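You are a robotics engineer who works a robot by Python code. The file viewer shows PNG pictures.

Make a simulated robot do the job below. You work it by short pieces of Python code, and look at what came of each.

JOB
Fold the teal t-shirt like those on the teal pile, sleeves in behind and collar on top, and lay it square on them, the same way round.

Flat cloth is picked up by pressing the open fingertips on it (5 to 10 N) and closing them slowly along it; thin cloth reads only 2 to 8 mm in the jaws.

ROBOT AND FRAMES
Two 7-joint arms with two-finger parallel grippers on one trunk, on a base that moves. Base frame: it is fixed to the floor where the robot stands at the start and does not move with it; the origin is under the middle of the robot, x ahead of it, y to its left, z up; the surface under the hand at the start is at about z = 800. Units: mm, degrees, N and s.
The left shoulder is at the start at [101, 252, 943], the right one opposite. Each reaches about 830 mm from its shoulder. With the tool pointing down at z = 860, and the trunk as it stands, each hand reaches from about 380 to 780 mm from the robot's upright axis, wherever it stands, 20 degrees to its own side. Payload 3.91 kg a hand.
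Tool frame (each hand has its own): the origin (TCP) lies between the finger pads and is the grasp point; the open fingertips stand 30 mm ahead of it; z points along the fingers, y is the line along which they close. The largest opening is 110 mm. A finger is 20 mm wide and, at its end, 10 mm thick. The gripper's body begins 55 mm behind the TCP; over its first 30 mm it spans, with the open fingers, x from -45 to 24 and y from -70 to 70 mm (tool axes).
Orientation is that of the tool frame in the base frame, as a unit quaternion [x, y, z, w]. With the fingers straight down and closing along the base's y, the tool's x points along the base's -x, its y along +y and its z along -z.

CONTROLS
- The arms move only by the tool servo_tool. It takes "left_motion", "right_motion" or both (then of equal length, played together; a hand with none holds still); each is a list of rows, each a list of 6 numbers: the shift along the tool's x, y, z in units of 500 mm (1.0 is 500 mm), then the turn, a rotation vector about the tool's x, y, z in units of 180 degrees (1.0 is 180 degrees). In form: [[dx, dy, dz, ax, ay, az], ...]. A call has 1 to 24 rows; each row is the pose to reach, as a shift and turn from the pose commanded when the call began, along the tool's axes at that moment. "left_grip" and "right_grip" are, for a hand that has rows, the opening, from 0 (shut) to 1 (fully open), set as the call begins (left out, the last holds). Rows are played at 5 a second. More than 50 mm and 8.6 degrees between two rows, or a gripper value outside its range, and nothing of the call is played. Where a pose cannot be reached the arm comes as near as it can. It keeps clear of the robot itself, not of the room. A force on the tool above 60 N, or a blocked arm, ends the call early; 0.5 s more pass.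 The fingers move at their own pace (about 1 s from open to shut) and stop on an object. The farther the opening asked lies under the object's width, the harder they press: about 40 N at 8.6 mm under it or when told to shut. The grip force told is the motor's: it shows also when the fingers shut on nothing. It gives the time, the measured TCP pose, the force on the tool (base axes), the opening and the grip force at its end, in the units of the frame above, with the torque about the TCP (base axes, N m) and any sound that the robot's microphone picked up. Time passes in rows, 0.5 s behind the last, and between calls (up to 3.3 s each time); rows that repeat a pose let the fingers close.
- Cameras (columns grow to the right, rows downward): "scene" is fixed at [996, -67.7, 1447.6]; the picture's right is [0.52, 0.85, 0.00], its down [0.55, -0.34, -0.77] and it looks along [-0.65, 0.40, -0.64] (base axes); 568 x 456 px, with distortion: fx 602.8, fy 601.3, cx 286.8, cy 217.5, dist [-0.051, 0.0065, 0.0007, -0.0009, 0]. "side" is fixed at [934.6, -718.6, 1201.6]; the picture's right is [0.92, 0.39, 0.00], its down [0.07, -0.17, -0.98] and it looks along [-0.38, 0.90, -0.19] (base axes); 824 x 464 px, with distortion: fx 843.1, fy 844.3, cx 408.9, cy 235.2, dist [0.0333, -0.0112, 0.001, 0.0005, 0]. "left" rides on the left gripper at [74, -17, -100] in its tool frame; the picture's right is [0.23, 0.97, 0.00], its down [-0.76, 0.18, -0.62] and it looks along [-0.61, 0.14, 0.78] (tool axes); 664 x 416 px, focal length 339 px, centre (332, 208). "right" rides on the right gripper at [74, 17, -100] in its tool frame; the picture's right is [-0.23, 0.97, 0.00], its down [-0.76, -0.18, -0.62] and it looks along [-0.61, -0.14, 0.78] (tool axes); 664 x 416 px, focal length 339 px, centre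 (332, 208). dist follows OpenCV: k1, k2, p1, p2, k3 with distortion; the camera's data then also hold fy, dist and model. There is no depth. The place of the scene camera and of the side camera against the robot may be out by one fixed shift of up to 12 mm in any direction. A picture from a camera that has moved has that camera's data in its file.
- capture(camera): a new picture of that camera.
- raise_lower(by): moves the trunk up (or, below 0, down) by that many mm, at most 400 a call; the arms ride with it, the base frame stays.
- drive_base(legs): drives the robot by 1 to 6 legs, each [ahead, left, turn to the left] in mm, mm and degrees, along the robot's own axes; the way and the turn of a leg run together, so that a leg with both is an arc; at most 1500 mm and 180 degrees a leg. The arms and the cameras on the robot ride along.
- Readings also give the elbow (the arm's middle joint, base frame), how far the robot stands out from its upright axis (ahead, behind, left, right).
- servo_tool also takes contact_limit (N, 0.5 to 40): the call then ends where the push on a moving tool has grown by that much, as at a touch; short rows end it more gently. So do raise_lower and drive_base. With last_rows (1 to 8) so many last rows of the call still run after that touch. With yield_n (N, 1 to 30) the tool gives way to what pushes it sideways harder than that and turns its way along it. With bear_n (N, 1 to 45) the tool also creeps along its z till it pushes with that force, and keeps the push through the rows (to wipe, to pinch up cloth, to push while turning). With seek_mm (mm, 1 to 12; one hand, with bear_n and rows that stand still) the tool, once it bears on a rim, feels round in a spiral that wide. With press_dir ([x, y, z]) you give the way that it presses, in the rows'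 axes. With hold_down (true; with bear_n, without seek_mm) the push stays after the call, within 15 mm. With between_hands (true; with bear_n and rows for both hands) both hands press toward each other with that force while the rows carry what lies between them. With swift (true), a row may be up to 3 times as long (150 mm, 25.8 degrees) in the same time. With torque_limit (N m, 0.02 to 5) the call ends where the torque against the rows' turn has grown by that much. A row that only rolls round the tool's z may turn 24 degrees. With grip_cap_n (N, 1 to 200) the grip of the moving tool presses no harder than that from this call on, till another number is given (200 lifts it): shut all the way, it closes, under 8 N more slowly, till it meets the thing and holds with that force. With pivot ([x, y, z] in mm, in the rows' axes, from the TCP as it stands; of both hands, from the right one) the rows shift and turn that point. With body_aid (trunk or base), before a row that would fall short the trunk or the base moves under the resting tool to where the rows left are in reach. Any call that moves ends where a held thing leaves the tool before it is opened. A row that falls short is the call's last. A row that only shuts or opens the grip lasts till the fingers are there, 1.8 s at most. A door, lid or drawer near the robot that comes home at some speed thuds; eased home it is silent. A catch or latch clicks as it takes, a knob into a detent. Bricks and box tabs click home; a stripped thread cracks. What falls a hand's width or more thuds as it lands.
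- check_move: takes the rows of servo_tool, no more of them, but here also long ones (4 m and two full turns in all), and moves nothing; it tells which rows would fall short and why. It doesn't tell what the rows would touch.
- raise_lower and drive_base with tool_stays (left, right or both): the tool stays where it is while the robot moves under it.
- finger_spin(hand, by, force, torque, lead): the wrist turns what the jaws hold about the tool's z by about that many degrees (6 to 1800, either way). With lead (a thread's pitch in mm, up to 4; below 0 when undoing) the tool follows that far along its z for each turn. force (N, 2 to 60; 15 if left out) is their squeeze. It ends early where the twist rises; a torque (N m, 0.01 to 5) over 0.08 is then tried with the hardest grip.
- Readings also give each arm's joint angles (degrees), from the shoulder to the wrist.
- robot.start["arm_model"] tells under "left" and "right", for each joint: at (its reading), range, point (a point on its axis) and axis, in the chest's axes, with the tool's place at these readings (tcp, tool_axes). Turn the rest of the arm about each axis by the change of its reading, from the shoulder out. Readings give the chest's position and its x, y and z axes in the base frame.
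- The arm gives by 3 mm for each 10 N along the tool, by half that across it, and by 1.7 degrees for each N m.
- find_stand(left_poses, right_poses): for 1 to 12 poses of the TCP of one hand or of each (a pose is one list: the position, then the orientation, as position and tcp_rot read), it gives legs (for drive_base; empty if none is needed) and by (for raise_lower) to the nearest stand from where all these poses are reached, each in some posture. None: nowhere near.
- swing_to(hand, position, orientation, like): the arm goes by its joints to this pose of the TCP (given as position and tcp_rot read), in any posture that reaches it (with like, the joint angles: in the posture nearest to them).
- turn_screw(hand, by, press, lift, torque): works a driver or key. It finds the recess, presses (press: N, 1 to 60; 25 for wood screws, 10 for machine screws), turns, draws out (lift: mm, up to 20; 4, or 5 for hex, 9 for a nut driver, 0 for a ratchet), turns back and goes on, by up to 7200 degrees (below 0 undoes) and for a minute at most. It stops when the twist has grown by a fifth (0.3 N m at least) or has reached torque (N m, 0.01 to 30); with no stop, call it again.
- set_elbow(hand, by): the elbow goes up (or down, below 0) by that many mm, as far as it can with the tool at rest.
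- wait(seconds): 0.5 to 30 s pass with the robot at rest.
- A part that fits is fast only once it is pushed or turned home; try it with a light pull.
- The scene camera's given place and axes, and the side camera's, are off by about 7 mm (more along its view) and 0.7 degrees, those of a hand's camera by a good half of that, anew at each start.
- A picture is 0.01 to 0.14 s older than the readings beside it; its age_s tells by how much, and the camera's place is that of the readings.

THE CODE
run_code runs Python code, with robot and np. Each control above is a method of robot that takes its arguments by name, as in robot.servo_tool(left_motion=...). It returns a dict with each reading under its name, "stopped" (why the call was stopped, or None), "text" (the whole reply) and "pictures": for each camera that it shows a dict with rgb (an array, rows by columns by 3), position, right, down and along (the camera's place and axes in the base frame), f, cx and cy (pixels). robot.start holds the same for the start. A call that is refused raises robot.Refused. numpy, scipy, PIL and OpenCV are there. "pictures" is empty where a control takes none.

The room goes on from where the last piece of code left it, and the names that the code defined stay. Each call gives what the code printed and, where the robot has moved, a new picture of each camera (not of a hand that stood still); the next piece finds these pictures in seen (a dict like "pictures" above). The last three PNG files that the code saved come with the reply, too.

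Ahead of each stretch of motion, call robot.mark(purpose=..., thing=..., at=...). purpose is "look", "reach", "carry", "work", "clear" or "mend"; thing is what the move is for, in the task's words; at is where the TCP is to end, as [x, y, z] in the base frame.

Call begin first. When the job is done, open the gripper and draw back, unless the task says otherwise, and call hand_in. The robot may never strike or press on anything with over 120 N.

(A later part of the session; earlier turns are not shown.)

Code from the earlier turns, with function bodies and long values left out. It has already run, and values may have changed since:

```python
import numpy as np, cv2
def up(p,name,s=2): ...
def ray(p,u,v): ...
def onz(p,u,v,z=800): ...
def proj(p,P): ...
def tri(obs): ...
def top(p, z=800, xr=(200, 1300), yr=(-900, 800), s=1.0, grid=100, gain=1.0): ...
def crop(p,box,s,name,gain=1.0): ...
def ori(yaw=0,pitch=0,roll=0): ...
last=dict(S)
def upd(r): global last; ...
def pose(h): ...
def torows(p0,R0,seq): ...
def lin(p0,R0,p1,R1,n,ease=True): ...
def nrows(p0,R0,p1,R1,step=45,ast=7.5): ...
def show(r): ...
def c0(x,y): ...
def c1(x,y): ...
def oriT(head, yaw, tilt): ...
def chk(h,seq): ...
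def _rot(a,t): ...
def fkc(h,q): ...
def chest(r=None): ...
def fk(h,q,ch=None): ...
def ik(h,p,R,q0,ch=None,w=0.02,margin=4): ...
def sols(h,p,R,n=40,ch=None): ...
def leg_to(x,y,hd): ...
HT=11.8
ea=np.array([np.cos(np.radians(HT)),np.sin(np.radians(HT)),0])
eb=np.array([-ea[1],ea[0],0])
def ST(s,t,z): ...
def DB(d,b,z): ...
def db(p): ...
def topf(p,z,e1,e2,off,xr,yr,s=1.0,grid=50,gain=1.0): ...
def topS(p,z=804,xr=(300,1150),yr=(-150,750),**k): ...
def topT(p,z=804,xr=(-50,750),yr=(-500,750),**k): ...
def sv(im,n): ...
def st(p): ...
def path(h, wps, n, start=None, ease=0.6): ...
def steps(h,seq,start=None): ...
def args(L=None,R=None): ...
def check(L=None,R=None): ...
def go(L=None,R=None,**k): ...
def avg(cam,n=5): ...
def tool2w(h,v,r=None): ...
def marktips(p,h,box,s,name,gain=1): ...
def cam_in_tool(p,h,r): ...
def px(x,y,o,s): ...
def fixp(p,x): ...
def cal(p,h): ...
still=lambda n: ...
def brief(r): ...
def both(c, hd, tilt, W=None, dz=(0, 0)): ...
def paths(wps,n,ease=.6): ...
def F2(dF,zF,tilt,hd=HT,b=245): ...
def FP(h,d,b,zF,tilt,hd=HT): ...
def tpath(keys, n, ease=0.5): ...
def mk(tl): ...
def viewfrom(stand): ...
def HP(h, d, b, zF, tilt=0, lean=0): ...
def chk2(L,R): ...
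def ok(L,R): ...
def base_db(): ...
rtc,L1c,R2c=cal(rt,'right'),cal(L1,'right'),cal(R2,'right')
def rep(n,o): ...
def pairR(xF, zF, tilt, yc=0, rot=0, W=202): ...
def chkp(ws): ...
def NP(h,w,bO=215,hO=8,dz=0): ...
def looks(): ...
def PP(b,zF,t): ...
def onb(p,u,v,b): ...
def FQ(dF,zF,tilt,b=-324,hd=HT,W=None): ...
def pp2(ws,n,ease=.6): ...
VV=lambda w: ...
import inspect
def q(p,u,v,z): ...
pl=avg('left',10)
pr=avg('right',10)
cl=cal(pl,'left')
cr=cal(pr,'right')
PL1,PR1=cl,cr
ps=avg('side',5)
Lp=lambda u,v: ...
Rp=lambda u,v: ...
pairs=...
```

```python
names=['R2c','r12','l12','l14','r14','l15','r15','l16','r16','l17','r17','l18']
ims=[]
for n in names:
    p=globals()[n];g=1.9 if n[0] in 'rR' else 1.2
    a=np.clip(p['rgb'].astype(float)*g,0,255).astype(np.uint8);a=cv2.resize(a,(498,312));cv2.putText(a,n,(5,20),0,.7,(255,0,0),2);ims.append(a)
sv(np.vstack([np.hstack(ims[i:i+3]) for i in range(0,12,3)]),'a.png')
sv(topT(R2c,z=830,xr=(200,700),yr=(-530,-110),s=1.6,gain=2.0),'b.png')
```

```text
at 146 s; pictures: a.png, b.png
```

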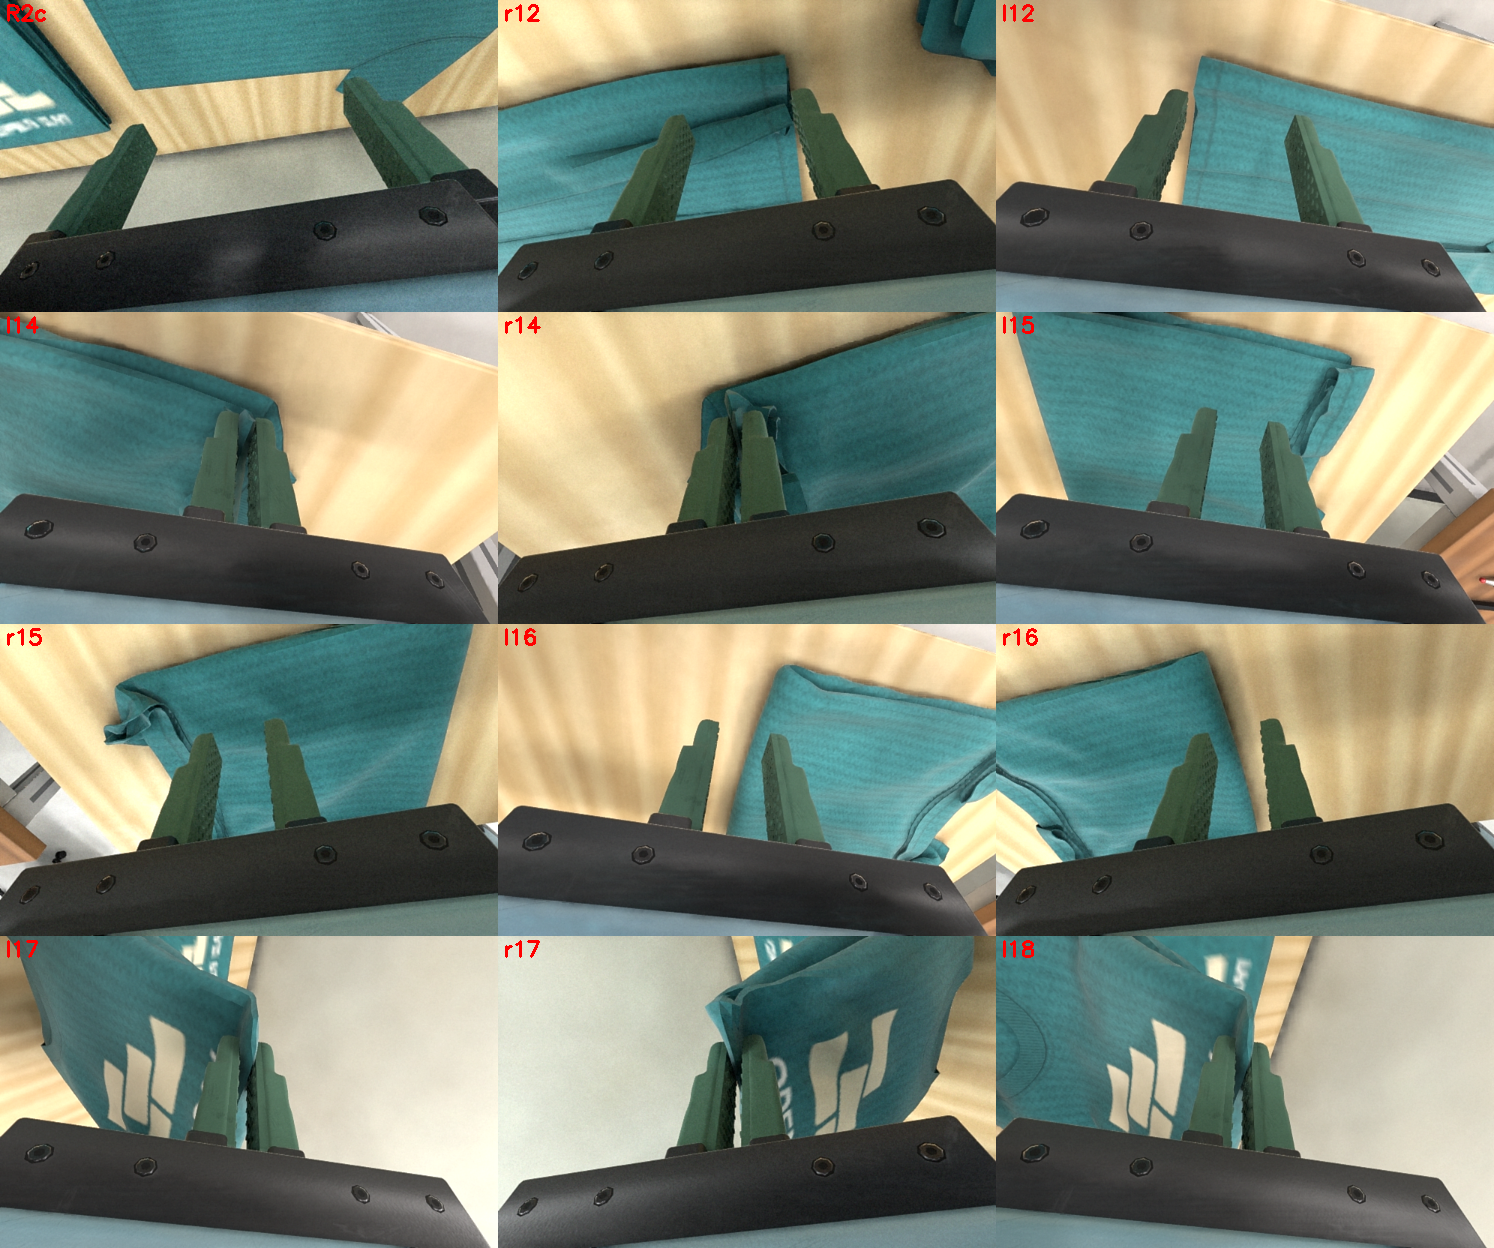

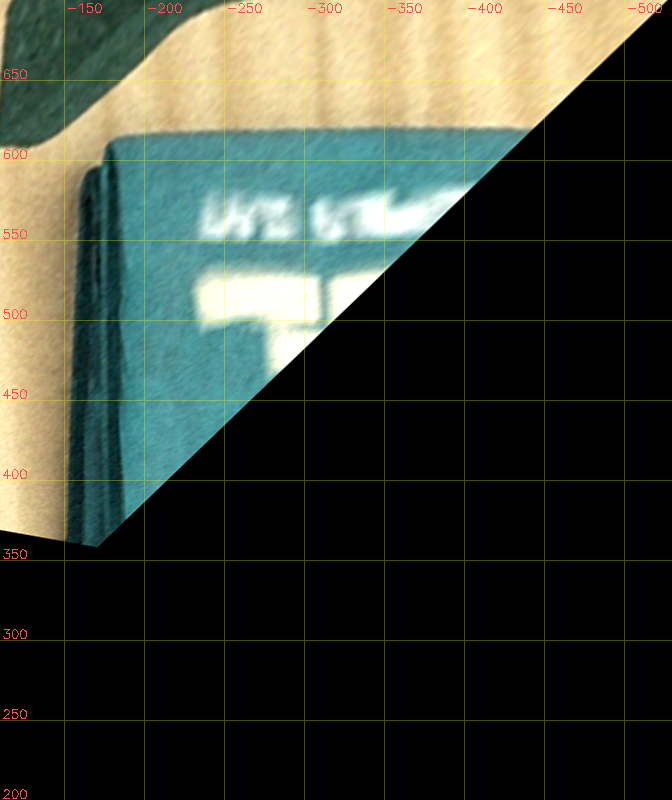

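```python
ws=[FQ(290,985,30,b=-323,W=320),FQ(245,888,40,b=-326,W=282)]
sl,sr=pp2(ws,10,ease=.6)
t=chk2(sl,sr);print(t)
if 'every row' in str(t):
    robot.mark(purpose="mend",thing="hem corners of the teal t-shirt that stick out",at=[float(x) for x in FP('right',293,-467,836,40)[0]])
    r=go(sl,sr,left_grip=.27,right_grip=.27)
    pl=avg('left',8);pr=avg('right',8);cl=cal(pl,'left');cr=cal(pr,'right');PL2,PR2=cl,cr
    crop(pl,(200,0,560,280),4,'a.png',1.4)
    crop(pr,(100,0,460,280),4,'b.png',2.6)
```

```text
right hand would fall short: row 10 (row 10: joint 4 at its end (1 is at the shoulder); short by 7.0 mm and 1.0 degrees; the last pose is in reach with the trunk moved by -50.0 mm; with body_aid the robot looks for a place from which the rows are in reach)
at 146 s; pictures: scene, side
```

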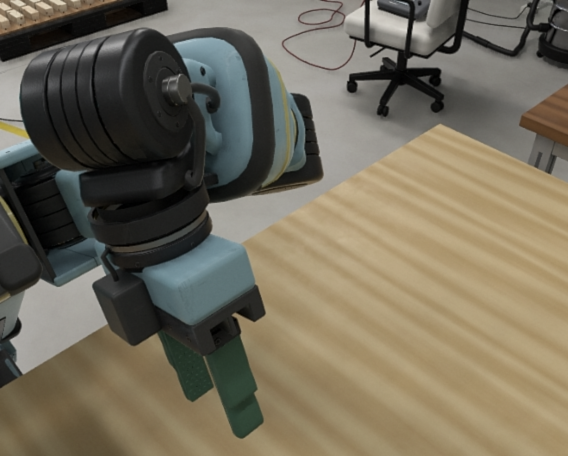

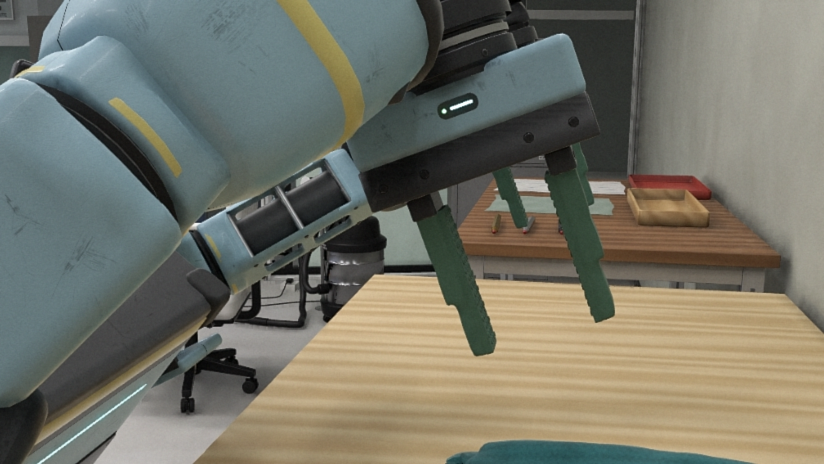

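```python
robot.mark(purpose="mend",thing="hem corners of the teal t-shirt that stick out",at=[float(x) for x in FP('right',293,-467,836,55)[0]])
r=upd(robot.drive_base(legs=[[-140,0,0]]));show(r);print(base_db())
ws=[FQ(225,975,38,b=-323,W=320),FQ(235,880,55,b=-326,W=282)]
sl,sr=pp2(ws,10,ease=.6)
t=chk2(sl,sr);print(t)
print(chkp(ws+[FQ(293,836,55,b=-326,W=282),FQ(293,842,55,b=-312,W=175)]))
if 'every row' in str(t):
    r=go(sl,sr,left_grip=.27,right_grip=.27)
    pl=avg('left',8);pr=avg('right',8);cl=cal(pl,'left');cr=cal(pr,'right');PL2,PR2=cl,cr
    crop(pl,(160,0,520,280),4,'a.png',1.4)
    crop(pr,(140,0,500,280),4,'b.png',2.6)
```

```text
stopped None t 148.0
left [624.1, -14.8, 1091.5] [0.622, 0.763, 0.136, 0.11] F [-0.1, -0.3, -0.4] w 49.8 gf 0.0 q [156.4, 29.8, -69.5, 85.6, 95.0, -114.3, -32.6] el [398.1, 161.9, 1088.8]
right [695.9, -357.2, 1093.9] [0.764, -0.621, 0.111, -0.137] F [-0.5, 0.0, -0.2] w 49.6 gf 0.1 q [157.3, 30.7, -70.4, 85.9, 95.6, -114.1, -32.0] el [561.0, -611.1, 1092.0]
[125.1, -297.7, 12.3] [207.7, -280.6, 953.0] [-200.0, 314.0]
[-333.4221643  -316.99127772    0.        ]
every row is in reach
every row is in reach
stopped None t 150.3
left [629.6, -57.9, 896.2] [0.56, 0.689, 0.357, 0.29] F [-0.3, -0.8, -0.3] w 29.8 gf 0.0 q [136.0, 38.7, -84.1, 131.0, 45.9, -94.5, -1.9] el [400.1, 208.1, 977.9]
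right [687.2, -333.6, 898.6] [0.687, -0.561, 0.291, -0.358] F [-1.8, -0.9, -0.2] w 29.6 gf 0.1 q [136.4, 43.1, -84.0, 132.9, 46.6, -93.4, -2.8] el [573.9, -669.7, 979.1]
[124.7, -297.8, 12.3] [207.2, -281.0, 953.9] [-200.0, 314.0]
at 150 s; pictures: scene, right, left, side, a.png, b.png
```

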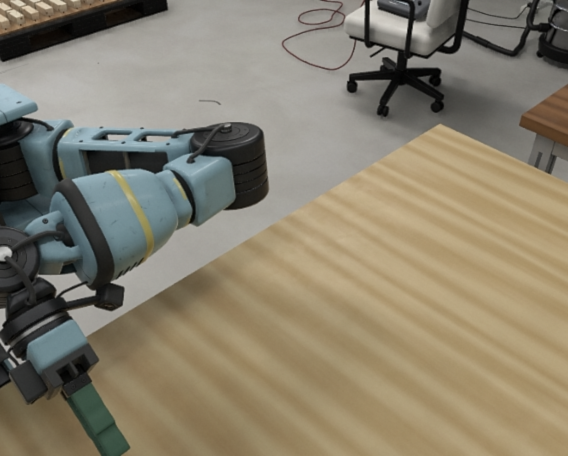

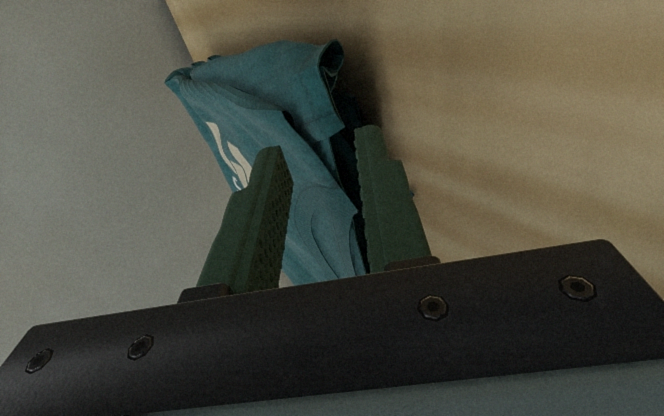

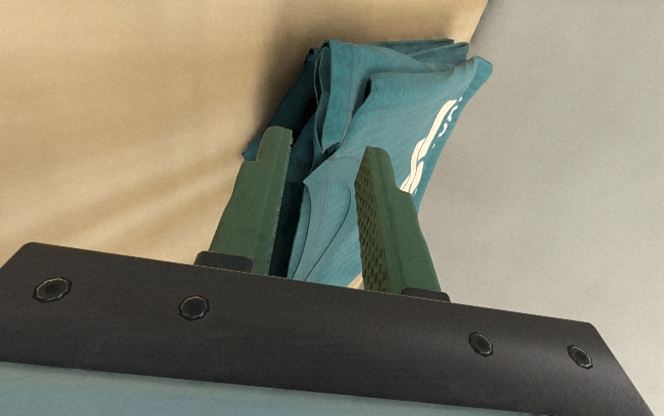

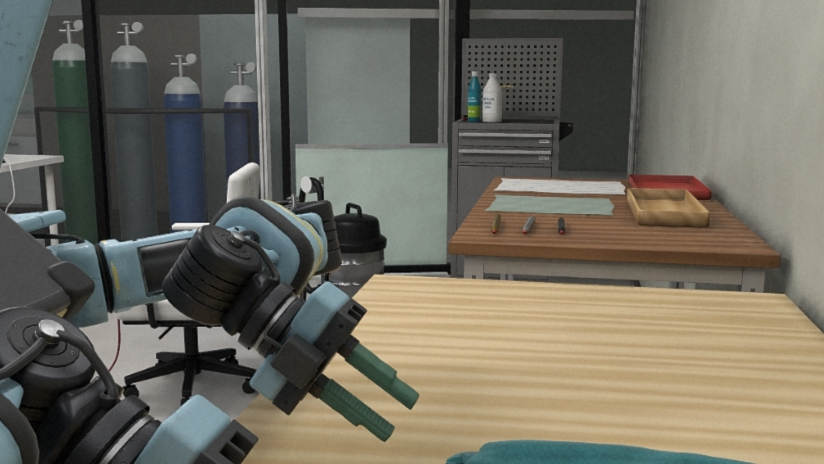

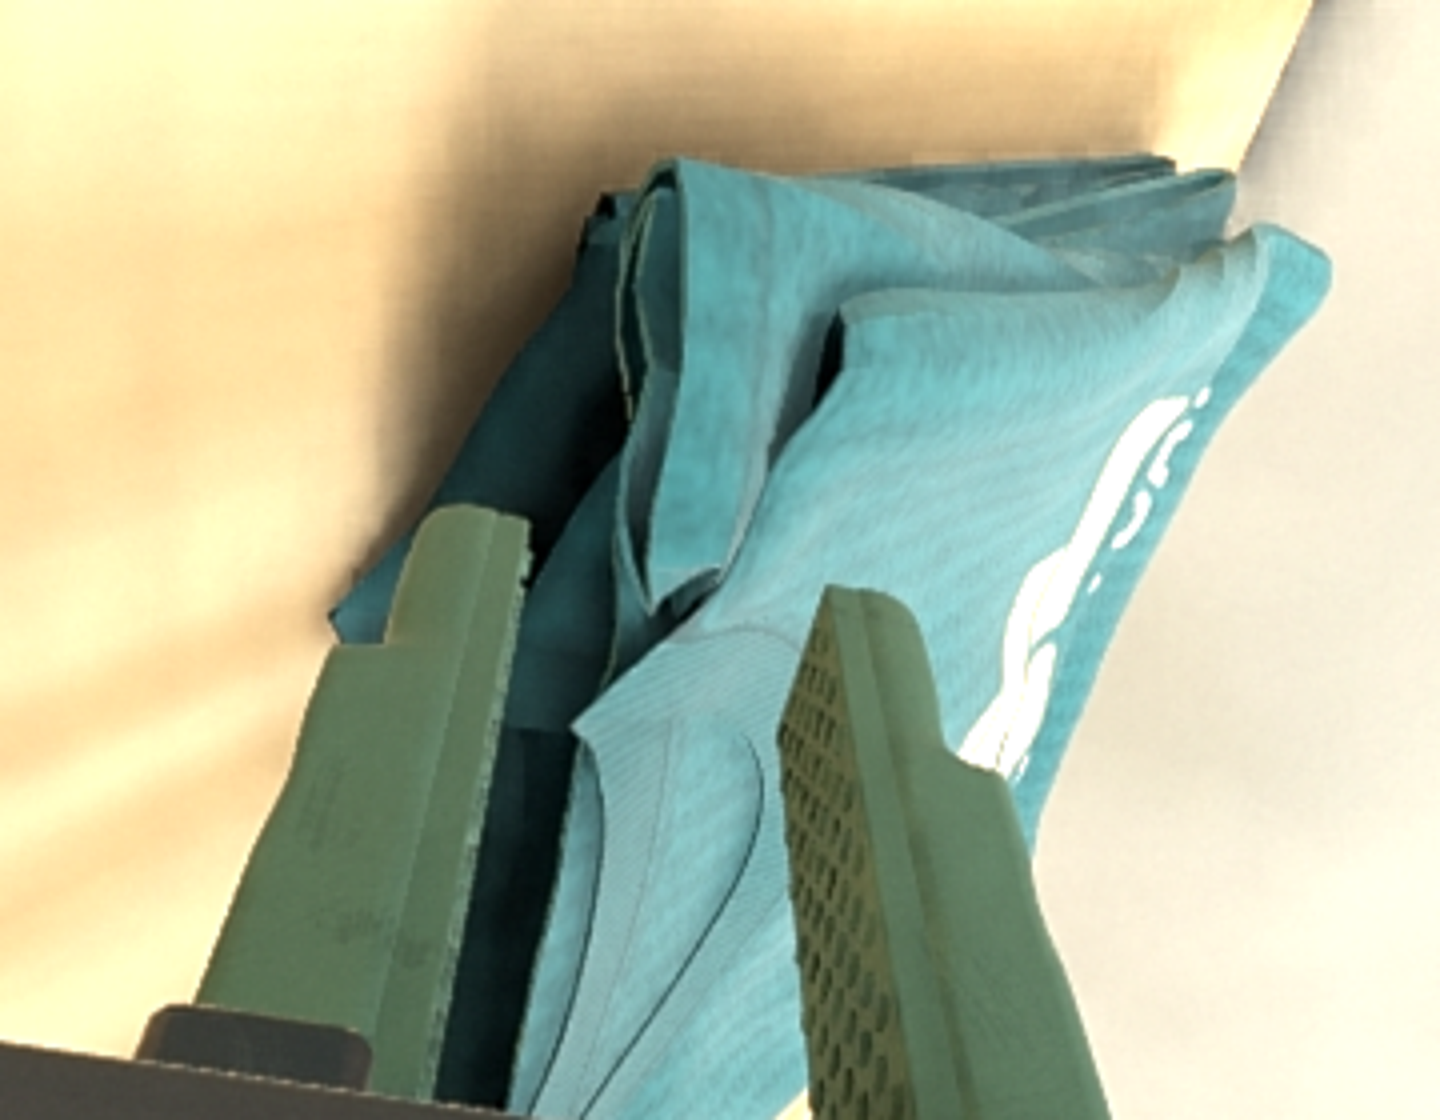

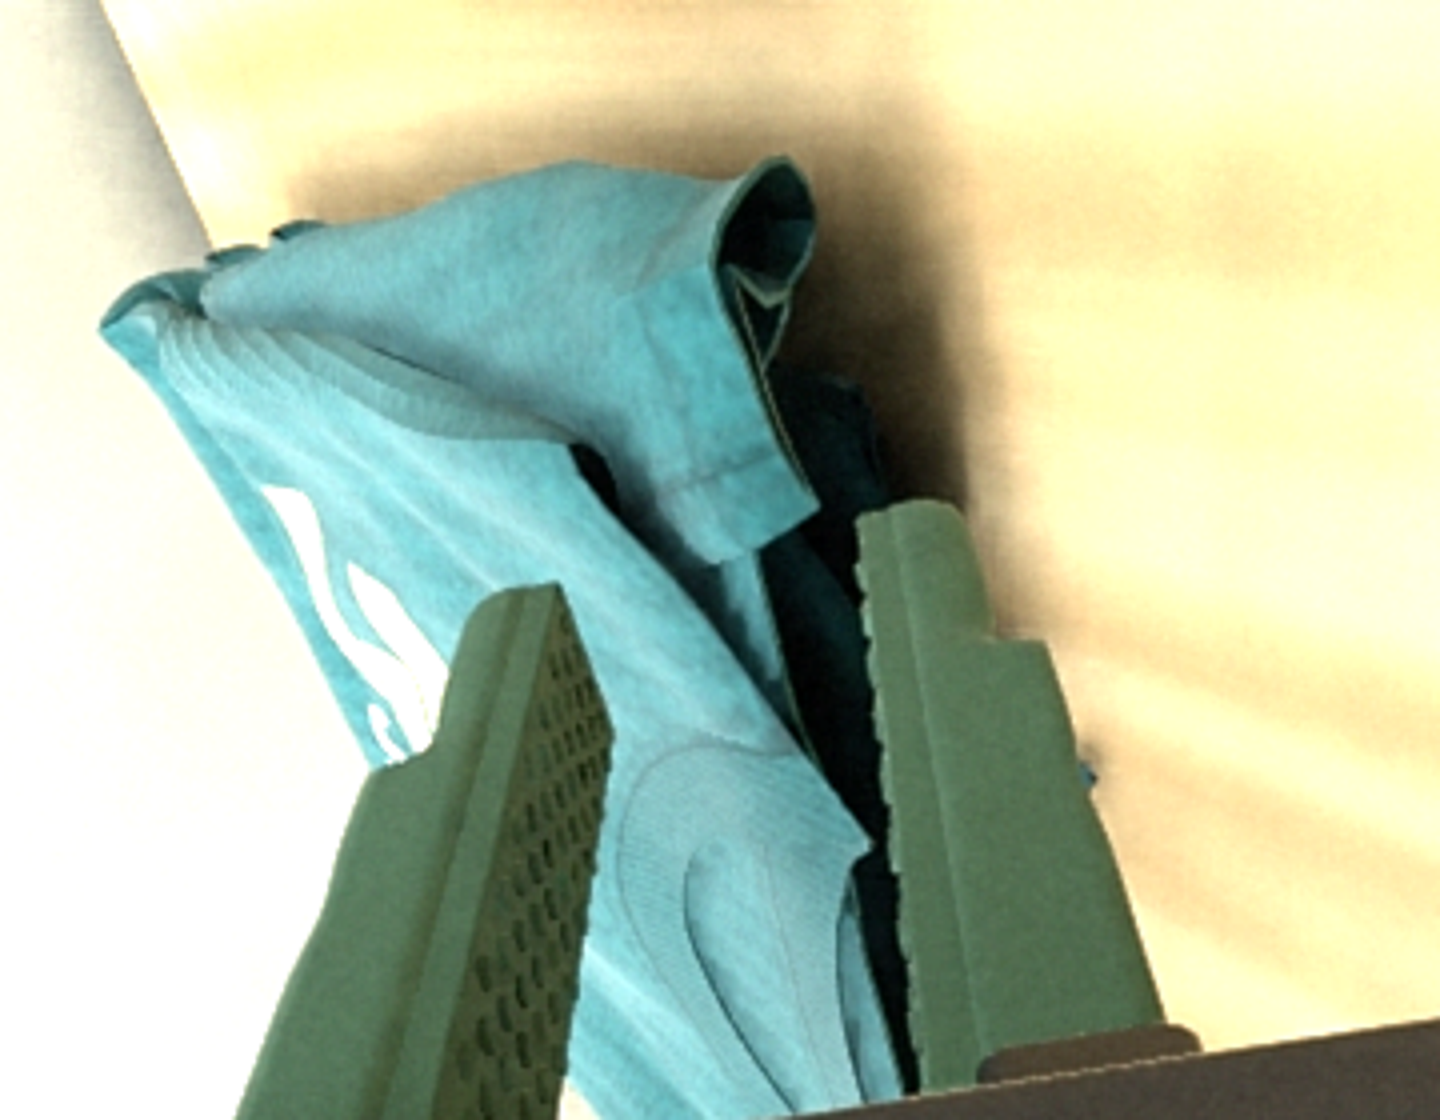

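```python
def front(p,d0,br,zr,s=6,gain=1.5,gam=.7):
    bs=np.arange(br[1],br[0],-1/s);zs=np.arange(zr[1],zr[0],-1/s)
    Z,B=np.meshgrid(zs,bs,indexing='ij')
    P=(d0+395)*ea+B[...,None]*eb+Z[...,None]*np.array([0,0,1.])
    u,v=proj(p,P);im=cv2.remap(p['rgb'],u.astype(np.float32),v.astype(np.float32),cv2.INTER_CUBIC)
    im=(255*np.clip(im/255.*gain,0,1)**gam).astype(np.uint8).copy();ov=im.copy()
    for b in range(int(np.ceil(br[0]/10)*10),br[1],10):
        c=int((br[1]-b)*s);cv2.line(ov,(c,0),(c,im.shape[0]),(255,255,0),1)
    for z in range(int(np.ceil(zr[0]/10)*10),zr[1],10):
        r_=int((zr[1]-z)*s);cv2.line(ov,(0,r_),(im.shape[1],r_),(255,255,0),1)
    im=cv2.addWeighted(ov,.2,im,.8,0)
    for b in range(int(np.ceil(br[0]/20)*20),br[1],20): cv2.putText(im,str(b),(int((br[1]-b)*s)+2,12),0,.45,(255,40,40),1)
    for z in range(int(np.ceil(zr[0]/10)*10),zr[1],10): cv2.putText(im,str(z),(2,int((zr[1]-z)*s)-2),0,.45,(255,40,40),1)
    return im
PL2=cal(avg('left',20),'left');PR2=cal(avg('right',30),'right')
sv(front(PL2,283,(-270,-130),(785,885),s=8,gain=1.4),'a.png')
sv(front(PR2,283,(-515,-365),(785,885),s=8,gain=2.6),'b.png')
L2p=lambda u,v:(PL2,160+u/4-.5,v/4-.5)
R2p=lambda u,v:(PR2,140+u/4-.5,v/4-.5)
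for k,o in {'L outer corner':[Lp(148,66),L2p(675,160)],'L tip':[Lp(97,453),L2p(572,725)],'L pile tip':[Lp(78,365),L2p(330,615)],'L shoulder':[Lp(272,198),L2p(840,308)],'L tongue end':[Lp(140,378),L2p(650,612)],'L collar base':[Lp(188,400),L2p(665,640)],
 'R outer corner':[Rp(1235,0),R2p(775,158)],'R tip':[Rp(1312,480),R2p(872,843)],'R pile tip':[Rp(1350,430),R2p(1097,778)],'R shoulder':[Rp(1143,222),R2p(570,445)],'R seam end':[Rp(1310,180),R2p(785,452)],'R tongue corner':[Rp(1305,232),R2p(820,507)],'R collar base':[Rp(1243,422),R2p(803,753)],'R flap bend':[Rp(1272,62),R2p(712,265)]}.items():
    X,e=tri(o);print(k,db(X).round(0),e)
print(db(np.array(PL2['position'])),db(np.array(PR2['position'])))
```

```text
L outer corner [ 288. -153.  834.] [array([0. , 1.3]), array([ 0.1, -2.1])]
L tip [ 270. -232.  848.] [array([-0. ,  0.1]), array([-0. , -0.1])]
L pile tip [ 263. -232.  801.] [array([-0.3,  1.1]), array([ 0. , -1.8])]
L shoulder [ 310. -169.  853.] [array([-0. ,  0.2]), array([ 0. , -0.4])]
L tongue end [ 280. -213.  850.] [array([-0.2,  0.8]), array([ 0.1, -1.3])]
L collar base [ 289. -220.  849.] [array([-0.8,  2.6]), array([ 0.2, -3.9])]
R outer corner [ 296. -493.  823.] [array([-0.1, -1. ]), array([0.2, 1.5])]
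R tip [ 273. -393.  848.] [array([0.2, 0.3]), array([-0.1, -0.6])]
R pile tip [ 263. -386.  806.] [array([-0. , -0.1]), array([0., 0.])]
R shoulder [ 312. -463.  862.] [array([-0.2, -0.9]), array([0.2, 1.2])]
R seam end [ 280. -460.  843.] [array([-0.1, -0.4]), array([0.1, 0.6])]
R tongue corner [ 280. -449.  839.] [array([-0.3, -1.1]), array([0.2, 1.6])]
R collar base [ 288. -408.  848.] [array([0.8, 1.8]), array([-0.3, -2.7])]
R flap bend [ 289. -485.  842.] [array([-0.2, -1.6]), array([0.3, 2.3])]
[ 119.19410651 -111.36458942  942.00111533] [ 116.87844582 -538.80052912  937.74829859]
at 150 s; pictures: a.png, b.png
```

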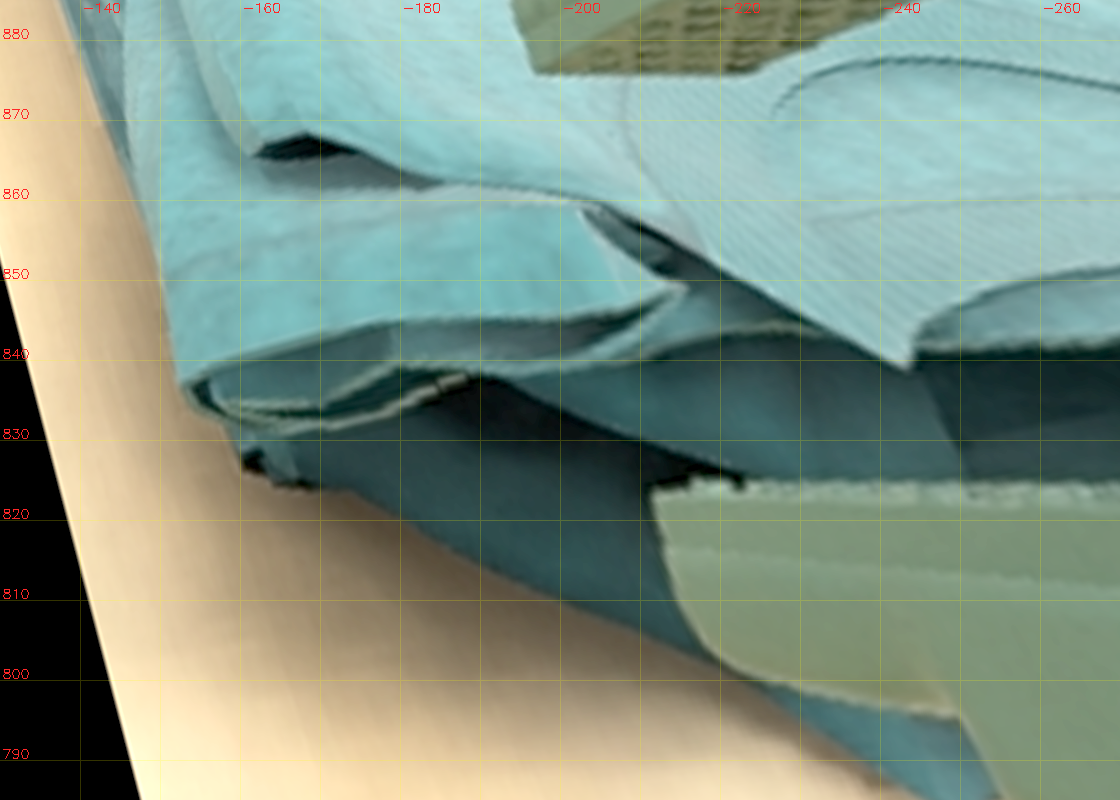

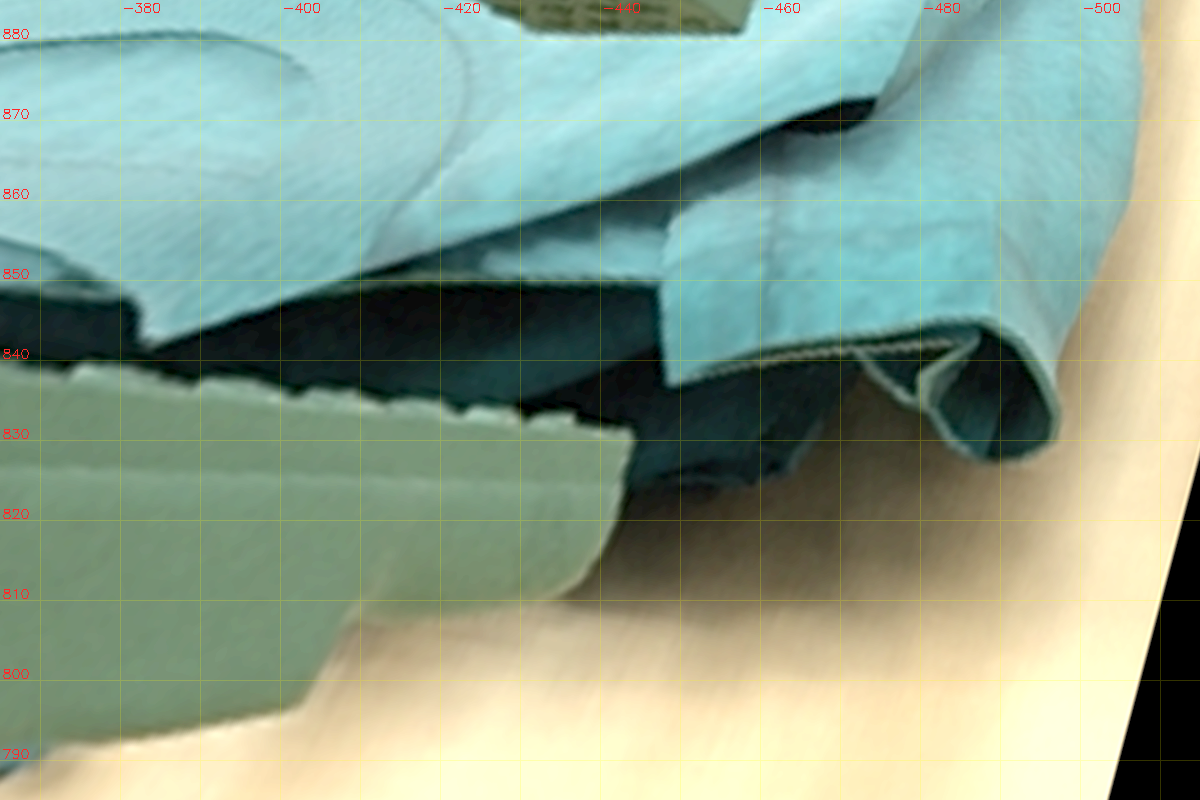

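```python
sv(topT(PL1,z=842,xr=(250,340),yr=(-260,-135),s=8,gain=1.5,grid=10),'a.png')
sv(topT(PR1,z=842,xr=(250,340),yr=(-510,-375),s=8,gain=2.8,grid=10),'b.png')
def curve3(p2,pts_bz,p1,pts_db,d0=283,z0=842):
    # pts_bz: (b,z) on plane d0 seen from p2; pts_db: (d,b) on plane z0 seen from p1
    o2=db(np.array(p2['position']));o1=db(np.array(p1['position']))
    C=np.array(pts_db,float);t=np.linspace(0,len(C)-1,400);C=np.c_[np.interp(t,range(len(C)),C[:,0]),np.interp(t,range(len(C)),C[:,1])]
    out=[]
    for b,z in pts_bz:
        k=np.linspace(.8,1.3,500)[:,None];X=o2+k*(np.array([d0,b,z])-o2)
        Y=o1+(X-o1)*((z0-o1[2])/(X[:,2:3]-o1[2]))
        D=np.linalg.norm(Y[:,None,:2]-C[None],axis=2).min(1);i=D.argmin();out.append(X[i].round(1).tolist()+[round(D[i],1)])
    return out
```

```text
at 150 s; pictures: a.png, b.png
```

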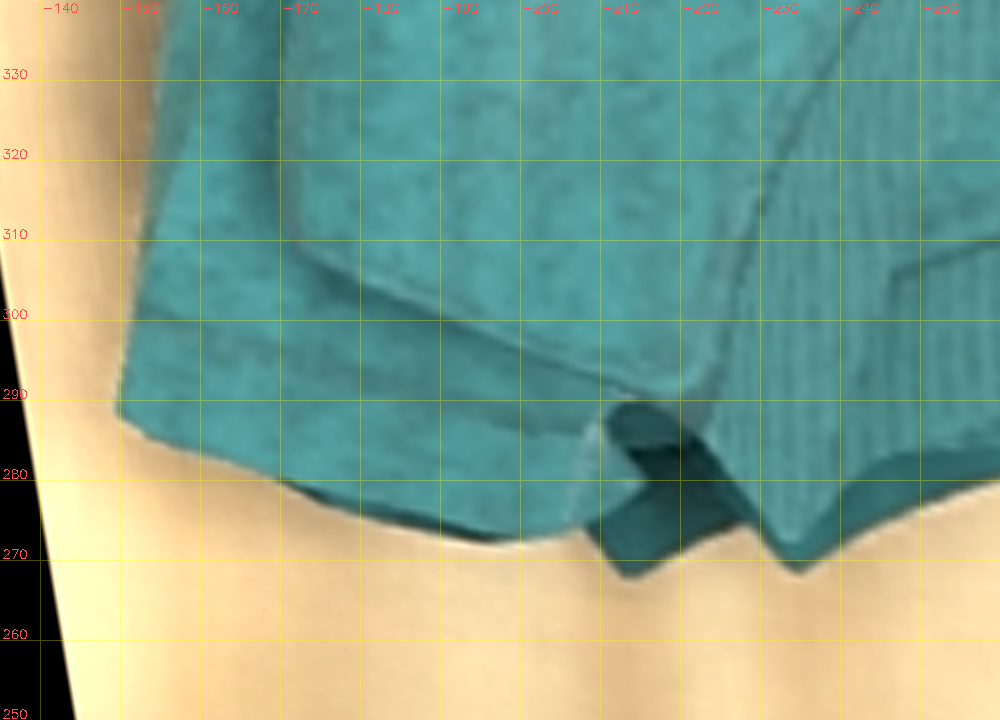

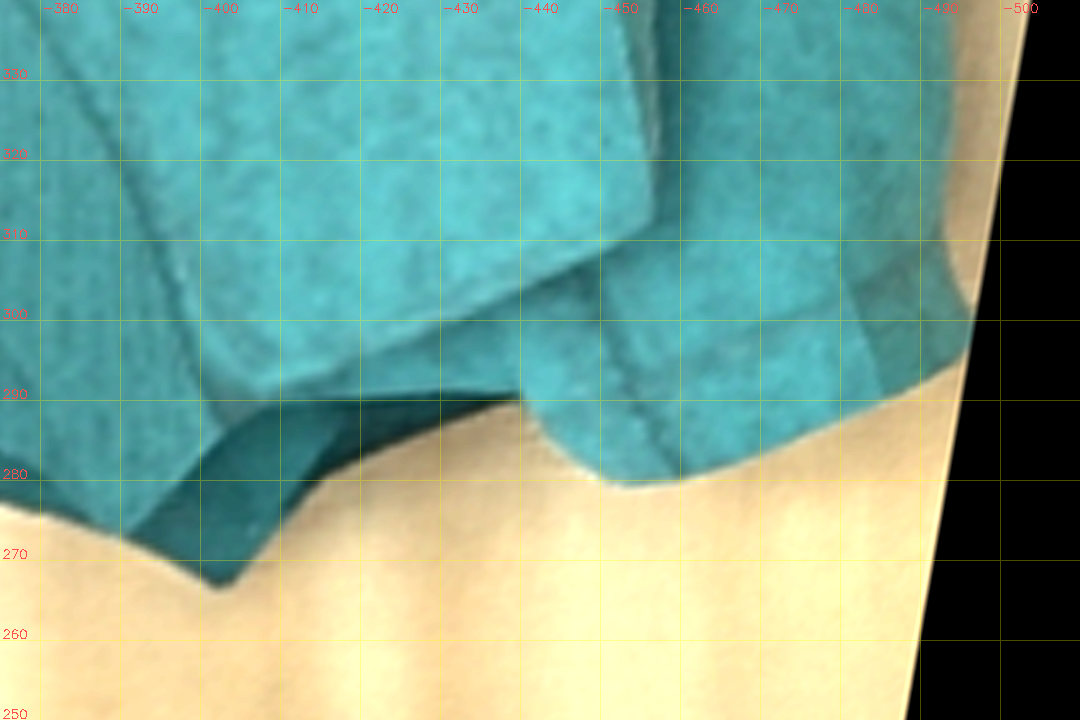

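```python
print('L outer',curve3(PL2,[(-160,839.5),(-170,842.5),(-178,844.5),(-190,845),(-200,845.5),(-208,847)],PL1,[(288,-149),(284,-156),(280,-169),(276,-180),(273,-194),(273,-202),(275,-208),(280,-215)]))
print('L inner',curve3(PL2,[(-168,834),(-179,839),(-190,839.5),(-200,840),(-208,844)],PL1,[(288,-149),(280,-169),(275,-179),(272,-194),(273,-202),(275,-208),(280,-215)]))
print('L bottom',curve3(PL2,[(-215,842),(-225,844)],PL1,[(285,-205),(284.5,-213),(284.5,-222)]))
print('R tongue',curve3(PR2,[(-449,837),(-460,841),(-470,843),(-480,844.5),(-487,845)],PR1,[(291,-440),(284,-444),(279.5,-452),(280,-460),(284,-471),(290,-485),(296,-496)]))
print('R bottom',curve3(PR2,[(-420,850),(-430,850),(-445,849.5)],PR1,[(290,-408),(291,-430),(291,-440),(291,-455)]))
# fingertips in the pictures against the told pose
for h,p in(('left',PL2),('right',PR2)):
    P,R=pose(h);w=last[h+'_width']
    im=np.clip(p['rgb'].astype(float)*(1.4 if h=='left' else 2.6),0,255).astype(np.uint8);im=cv2.resize(im,None,fx=4,fy=4,interpolation=cv2.INTER_CUBIC)
    for sx in(-10,10):
        for sy in(-1,1):
            for zz in(30,20,10):
                u,v=proj(p,P+R.apply([sx,sy*w/2,zz]));cv2.circle(im,(int((u+.5)*4),int((v+.5)*4)),3,(255,0,0),-1)
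    globals()['im'+h]=im[400:1000,900:1750]
sv(np.hstack([imleft,imright]),'a.png')
```

```text
L outer [[282.9, -160.0, 839.6, np.float64(0.1)], [279.9, -168.9, 844.4, np.float64(0.0)], [277.3, -175.7, 847.9, np.float64(0.1)], [274.9, -186.1, 849.8, np.float64(0.0)], [273.9, -195.1, 850.9, np.float64(0.0)], [275.7, -203.7, 851.2, np.float64(0.0)]]
L inner [[280.9, -167.3, 835.4, np.float64(0.2)], [276.3, -176.2, 843.2, np.float64(0.0)], [273.7, -185.5, 845.3, np.float64(0.1)], [272.7, -194.4, 846.4, np.float64(0.0)], [275.0, -203.3, 848.8, np.float64(0.0)]]
L bottom [[284.4, -215.9, 841.2, np.float64(0.1)], [283.1, -225.0, 844.0, np.float64(4.3)]]
R tongue [[279.4, -450.9, 839.2, np.float64(0.0)], [280.4, -461.2, 842.5, np.float64(0.0)], [283.6, -469.8, 842.7, np.float64(0.1)], [287.2, -478.5, 842.1, np.float64(0.1)], [290.1, -484.8, 841.1, np.float64(0.1)]]
R bottom [[290.4, -414.7, 846.1, np.float64(0.1)], [290.9, -424.8, 845.8, np.float64(0.1)], [291.1, -440.5, 845.2, np.float64(0.0)]]
at 150 s; pictures: a.png
```

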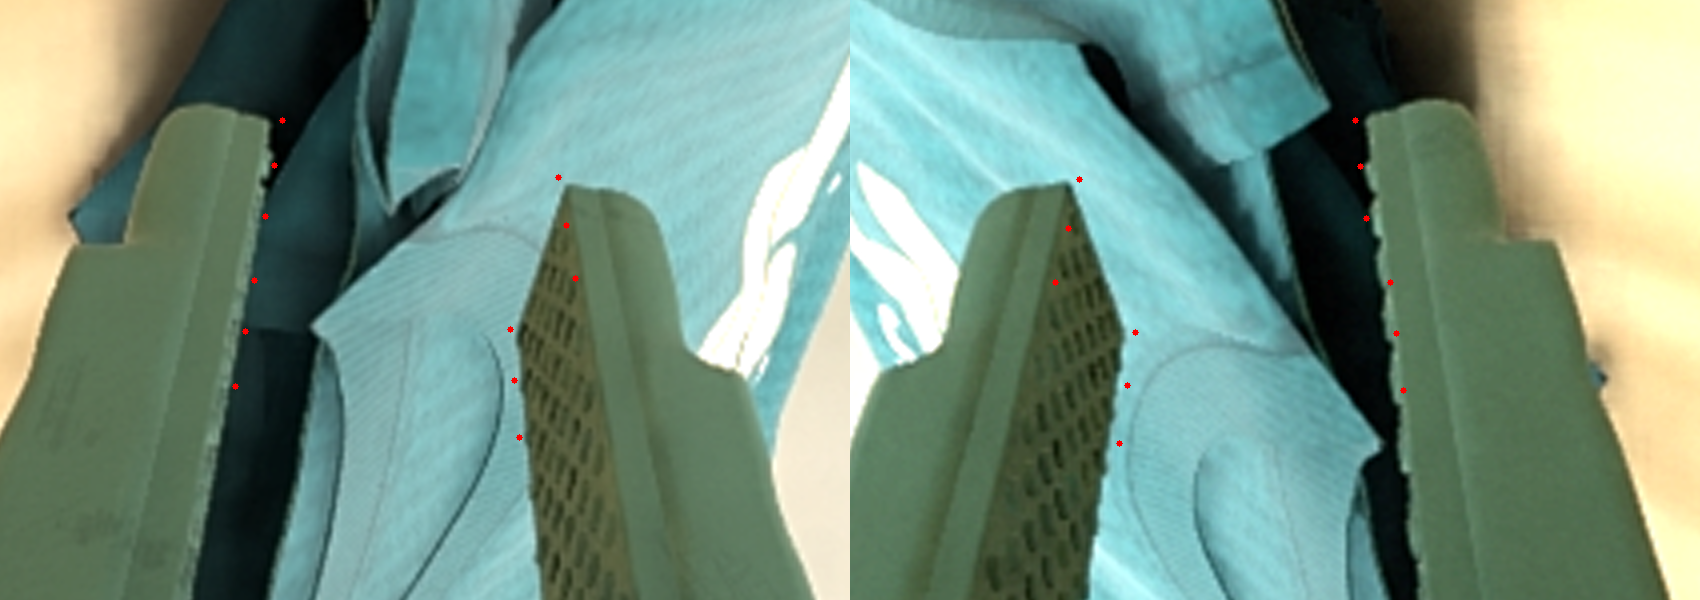

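```python
def GP(h,d,b,z,back=0,dy=0,tilt=55,yw=15):
    hd=HT+(yw if h=='right' else -yw);R=oriT(hd,-90 if h=='left' else 90,tilt);n=R.apply([0,0,1]);y=R.apply([0,1,0]);y=y*np.sign(y[2])
    return (DB(d,b,z)-n*(30+back)+y*dy,R)
TL=(288.5,-175,843);TR=(295.3,-469.5,841.5)
wl=[GP('left',*TL,back=26,dy=-2.5),GP('left',*TL,dy=-2.5)];wr=[GP('right',*TR,back=26,dy=-2.5),GP('right',*TR,dy=-2.5)]
sl=path('left',wl,9,ease=.7);sr=path('right',wr,9,ease=.7)
t=chk2(sl,sr);print(t)
print(chk2([wl[1],GP('left',286,-213,840)],[wr[1],GP('right',290,-417,840)]))
if 'every row' in str(t):
    r=go(sl,sr,left_grip=.24,right_grip=.24)
    pl=avg('left',12);pr=avg('right',20);cl=cal(pl,'left');cr=cal(pr,'right');PL3,PR3=cl,cr
    crop(pl,(220,40,440,240),6,'a.png',1.5)
    crop(pr,(220,40,440,240),6,'b.png',2.8)
```

```text
every row is in reach
every row is in reach
stopped None t 152.6
left [679.3, -30.0, 857.6] [0.644, 0.609, 0.319, 0.336] F [-0.3, -0.6, -0.1] w 26.7 gf 0.0 q [130.6, 47.5, -87.1, 123.7, 42.6, -68.3, -20.1] el [362.1, 241.0, 950.1]
right [749.2, -329.9, 856.8] [0.758, -0.461, 0.242, -0.392] F [-1.7, -0.4, -0.9] w 26.6 gf 0.1 q [130.5, 50.0, -87.2, 123.2, 43.5, -66.5, -22.0] el [556.8, -703.9, 948.9]
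[124.7, -297.8, 12.3] [207.2, -281.1, 954.0] [-200.0, 314.0]
at 153 s; pictures: scene, right, left, side, a.png, b.png
```

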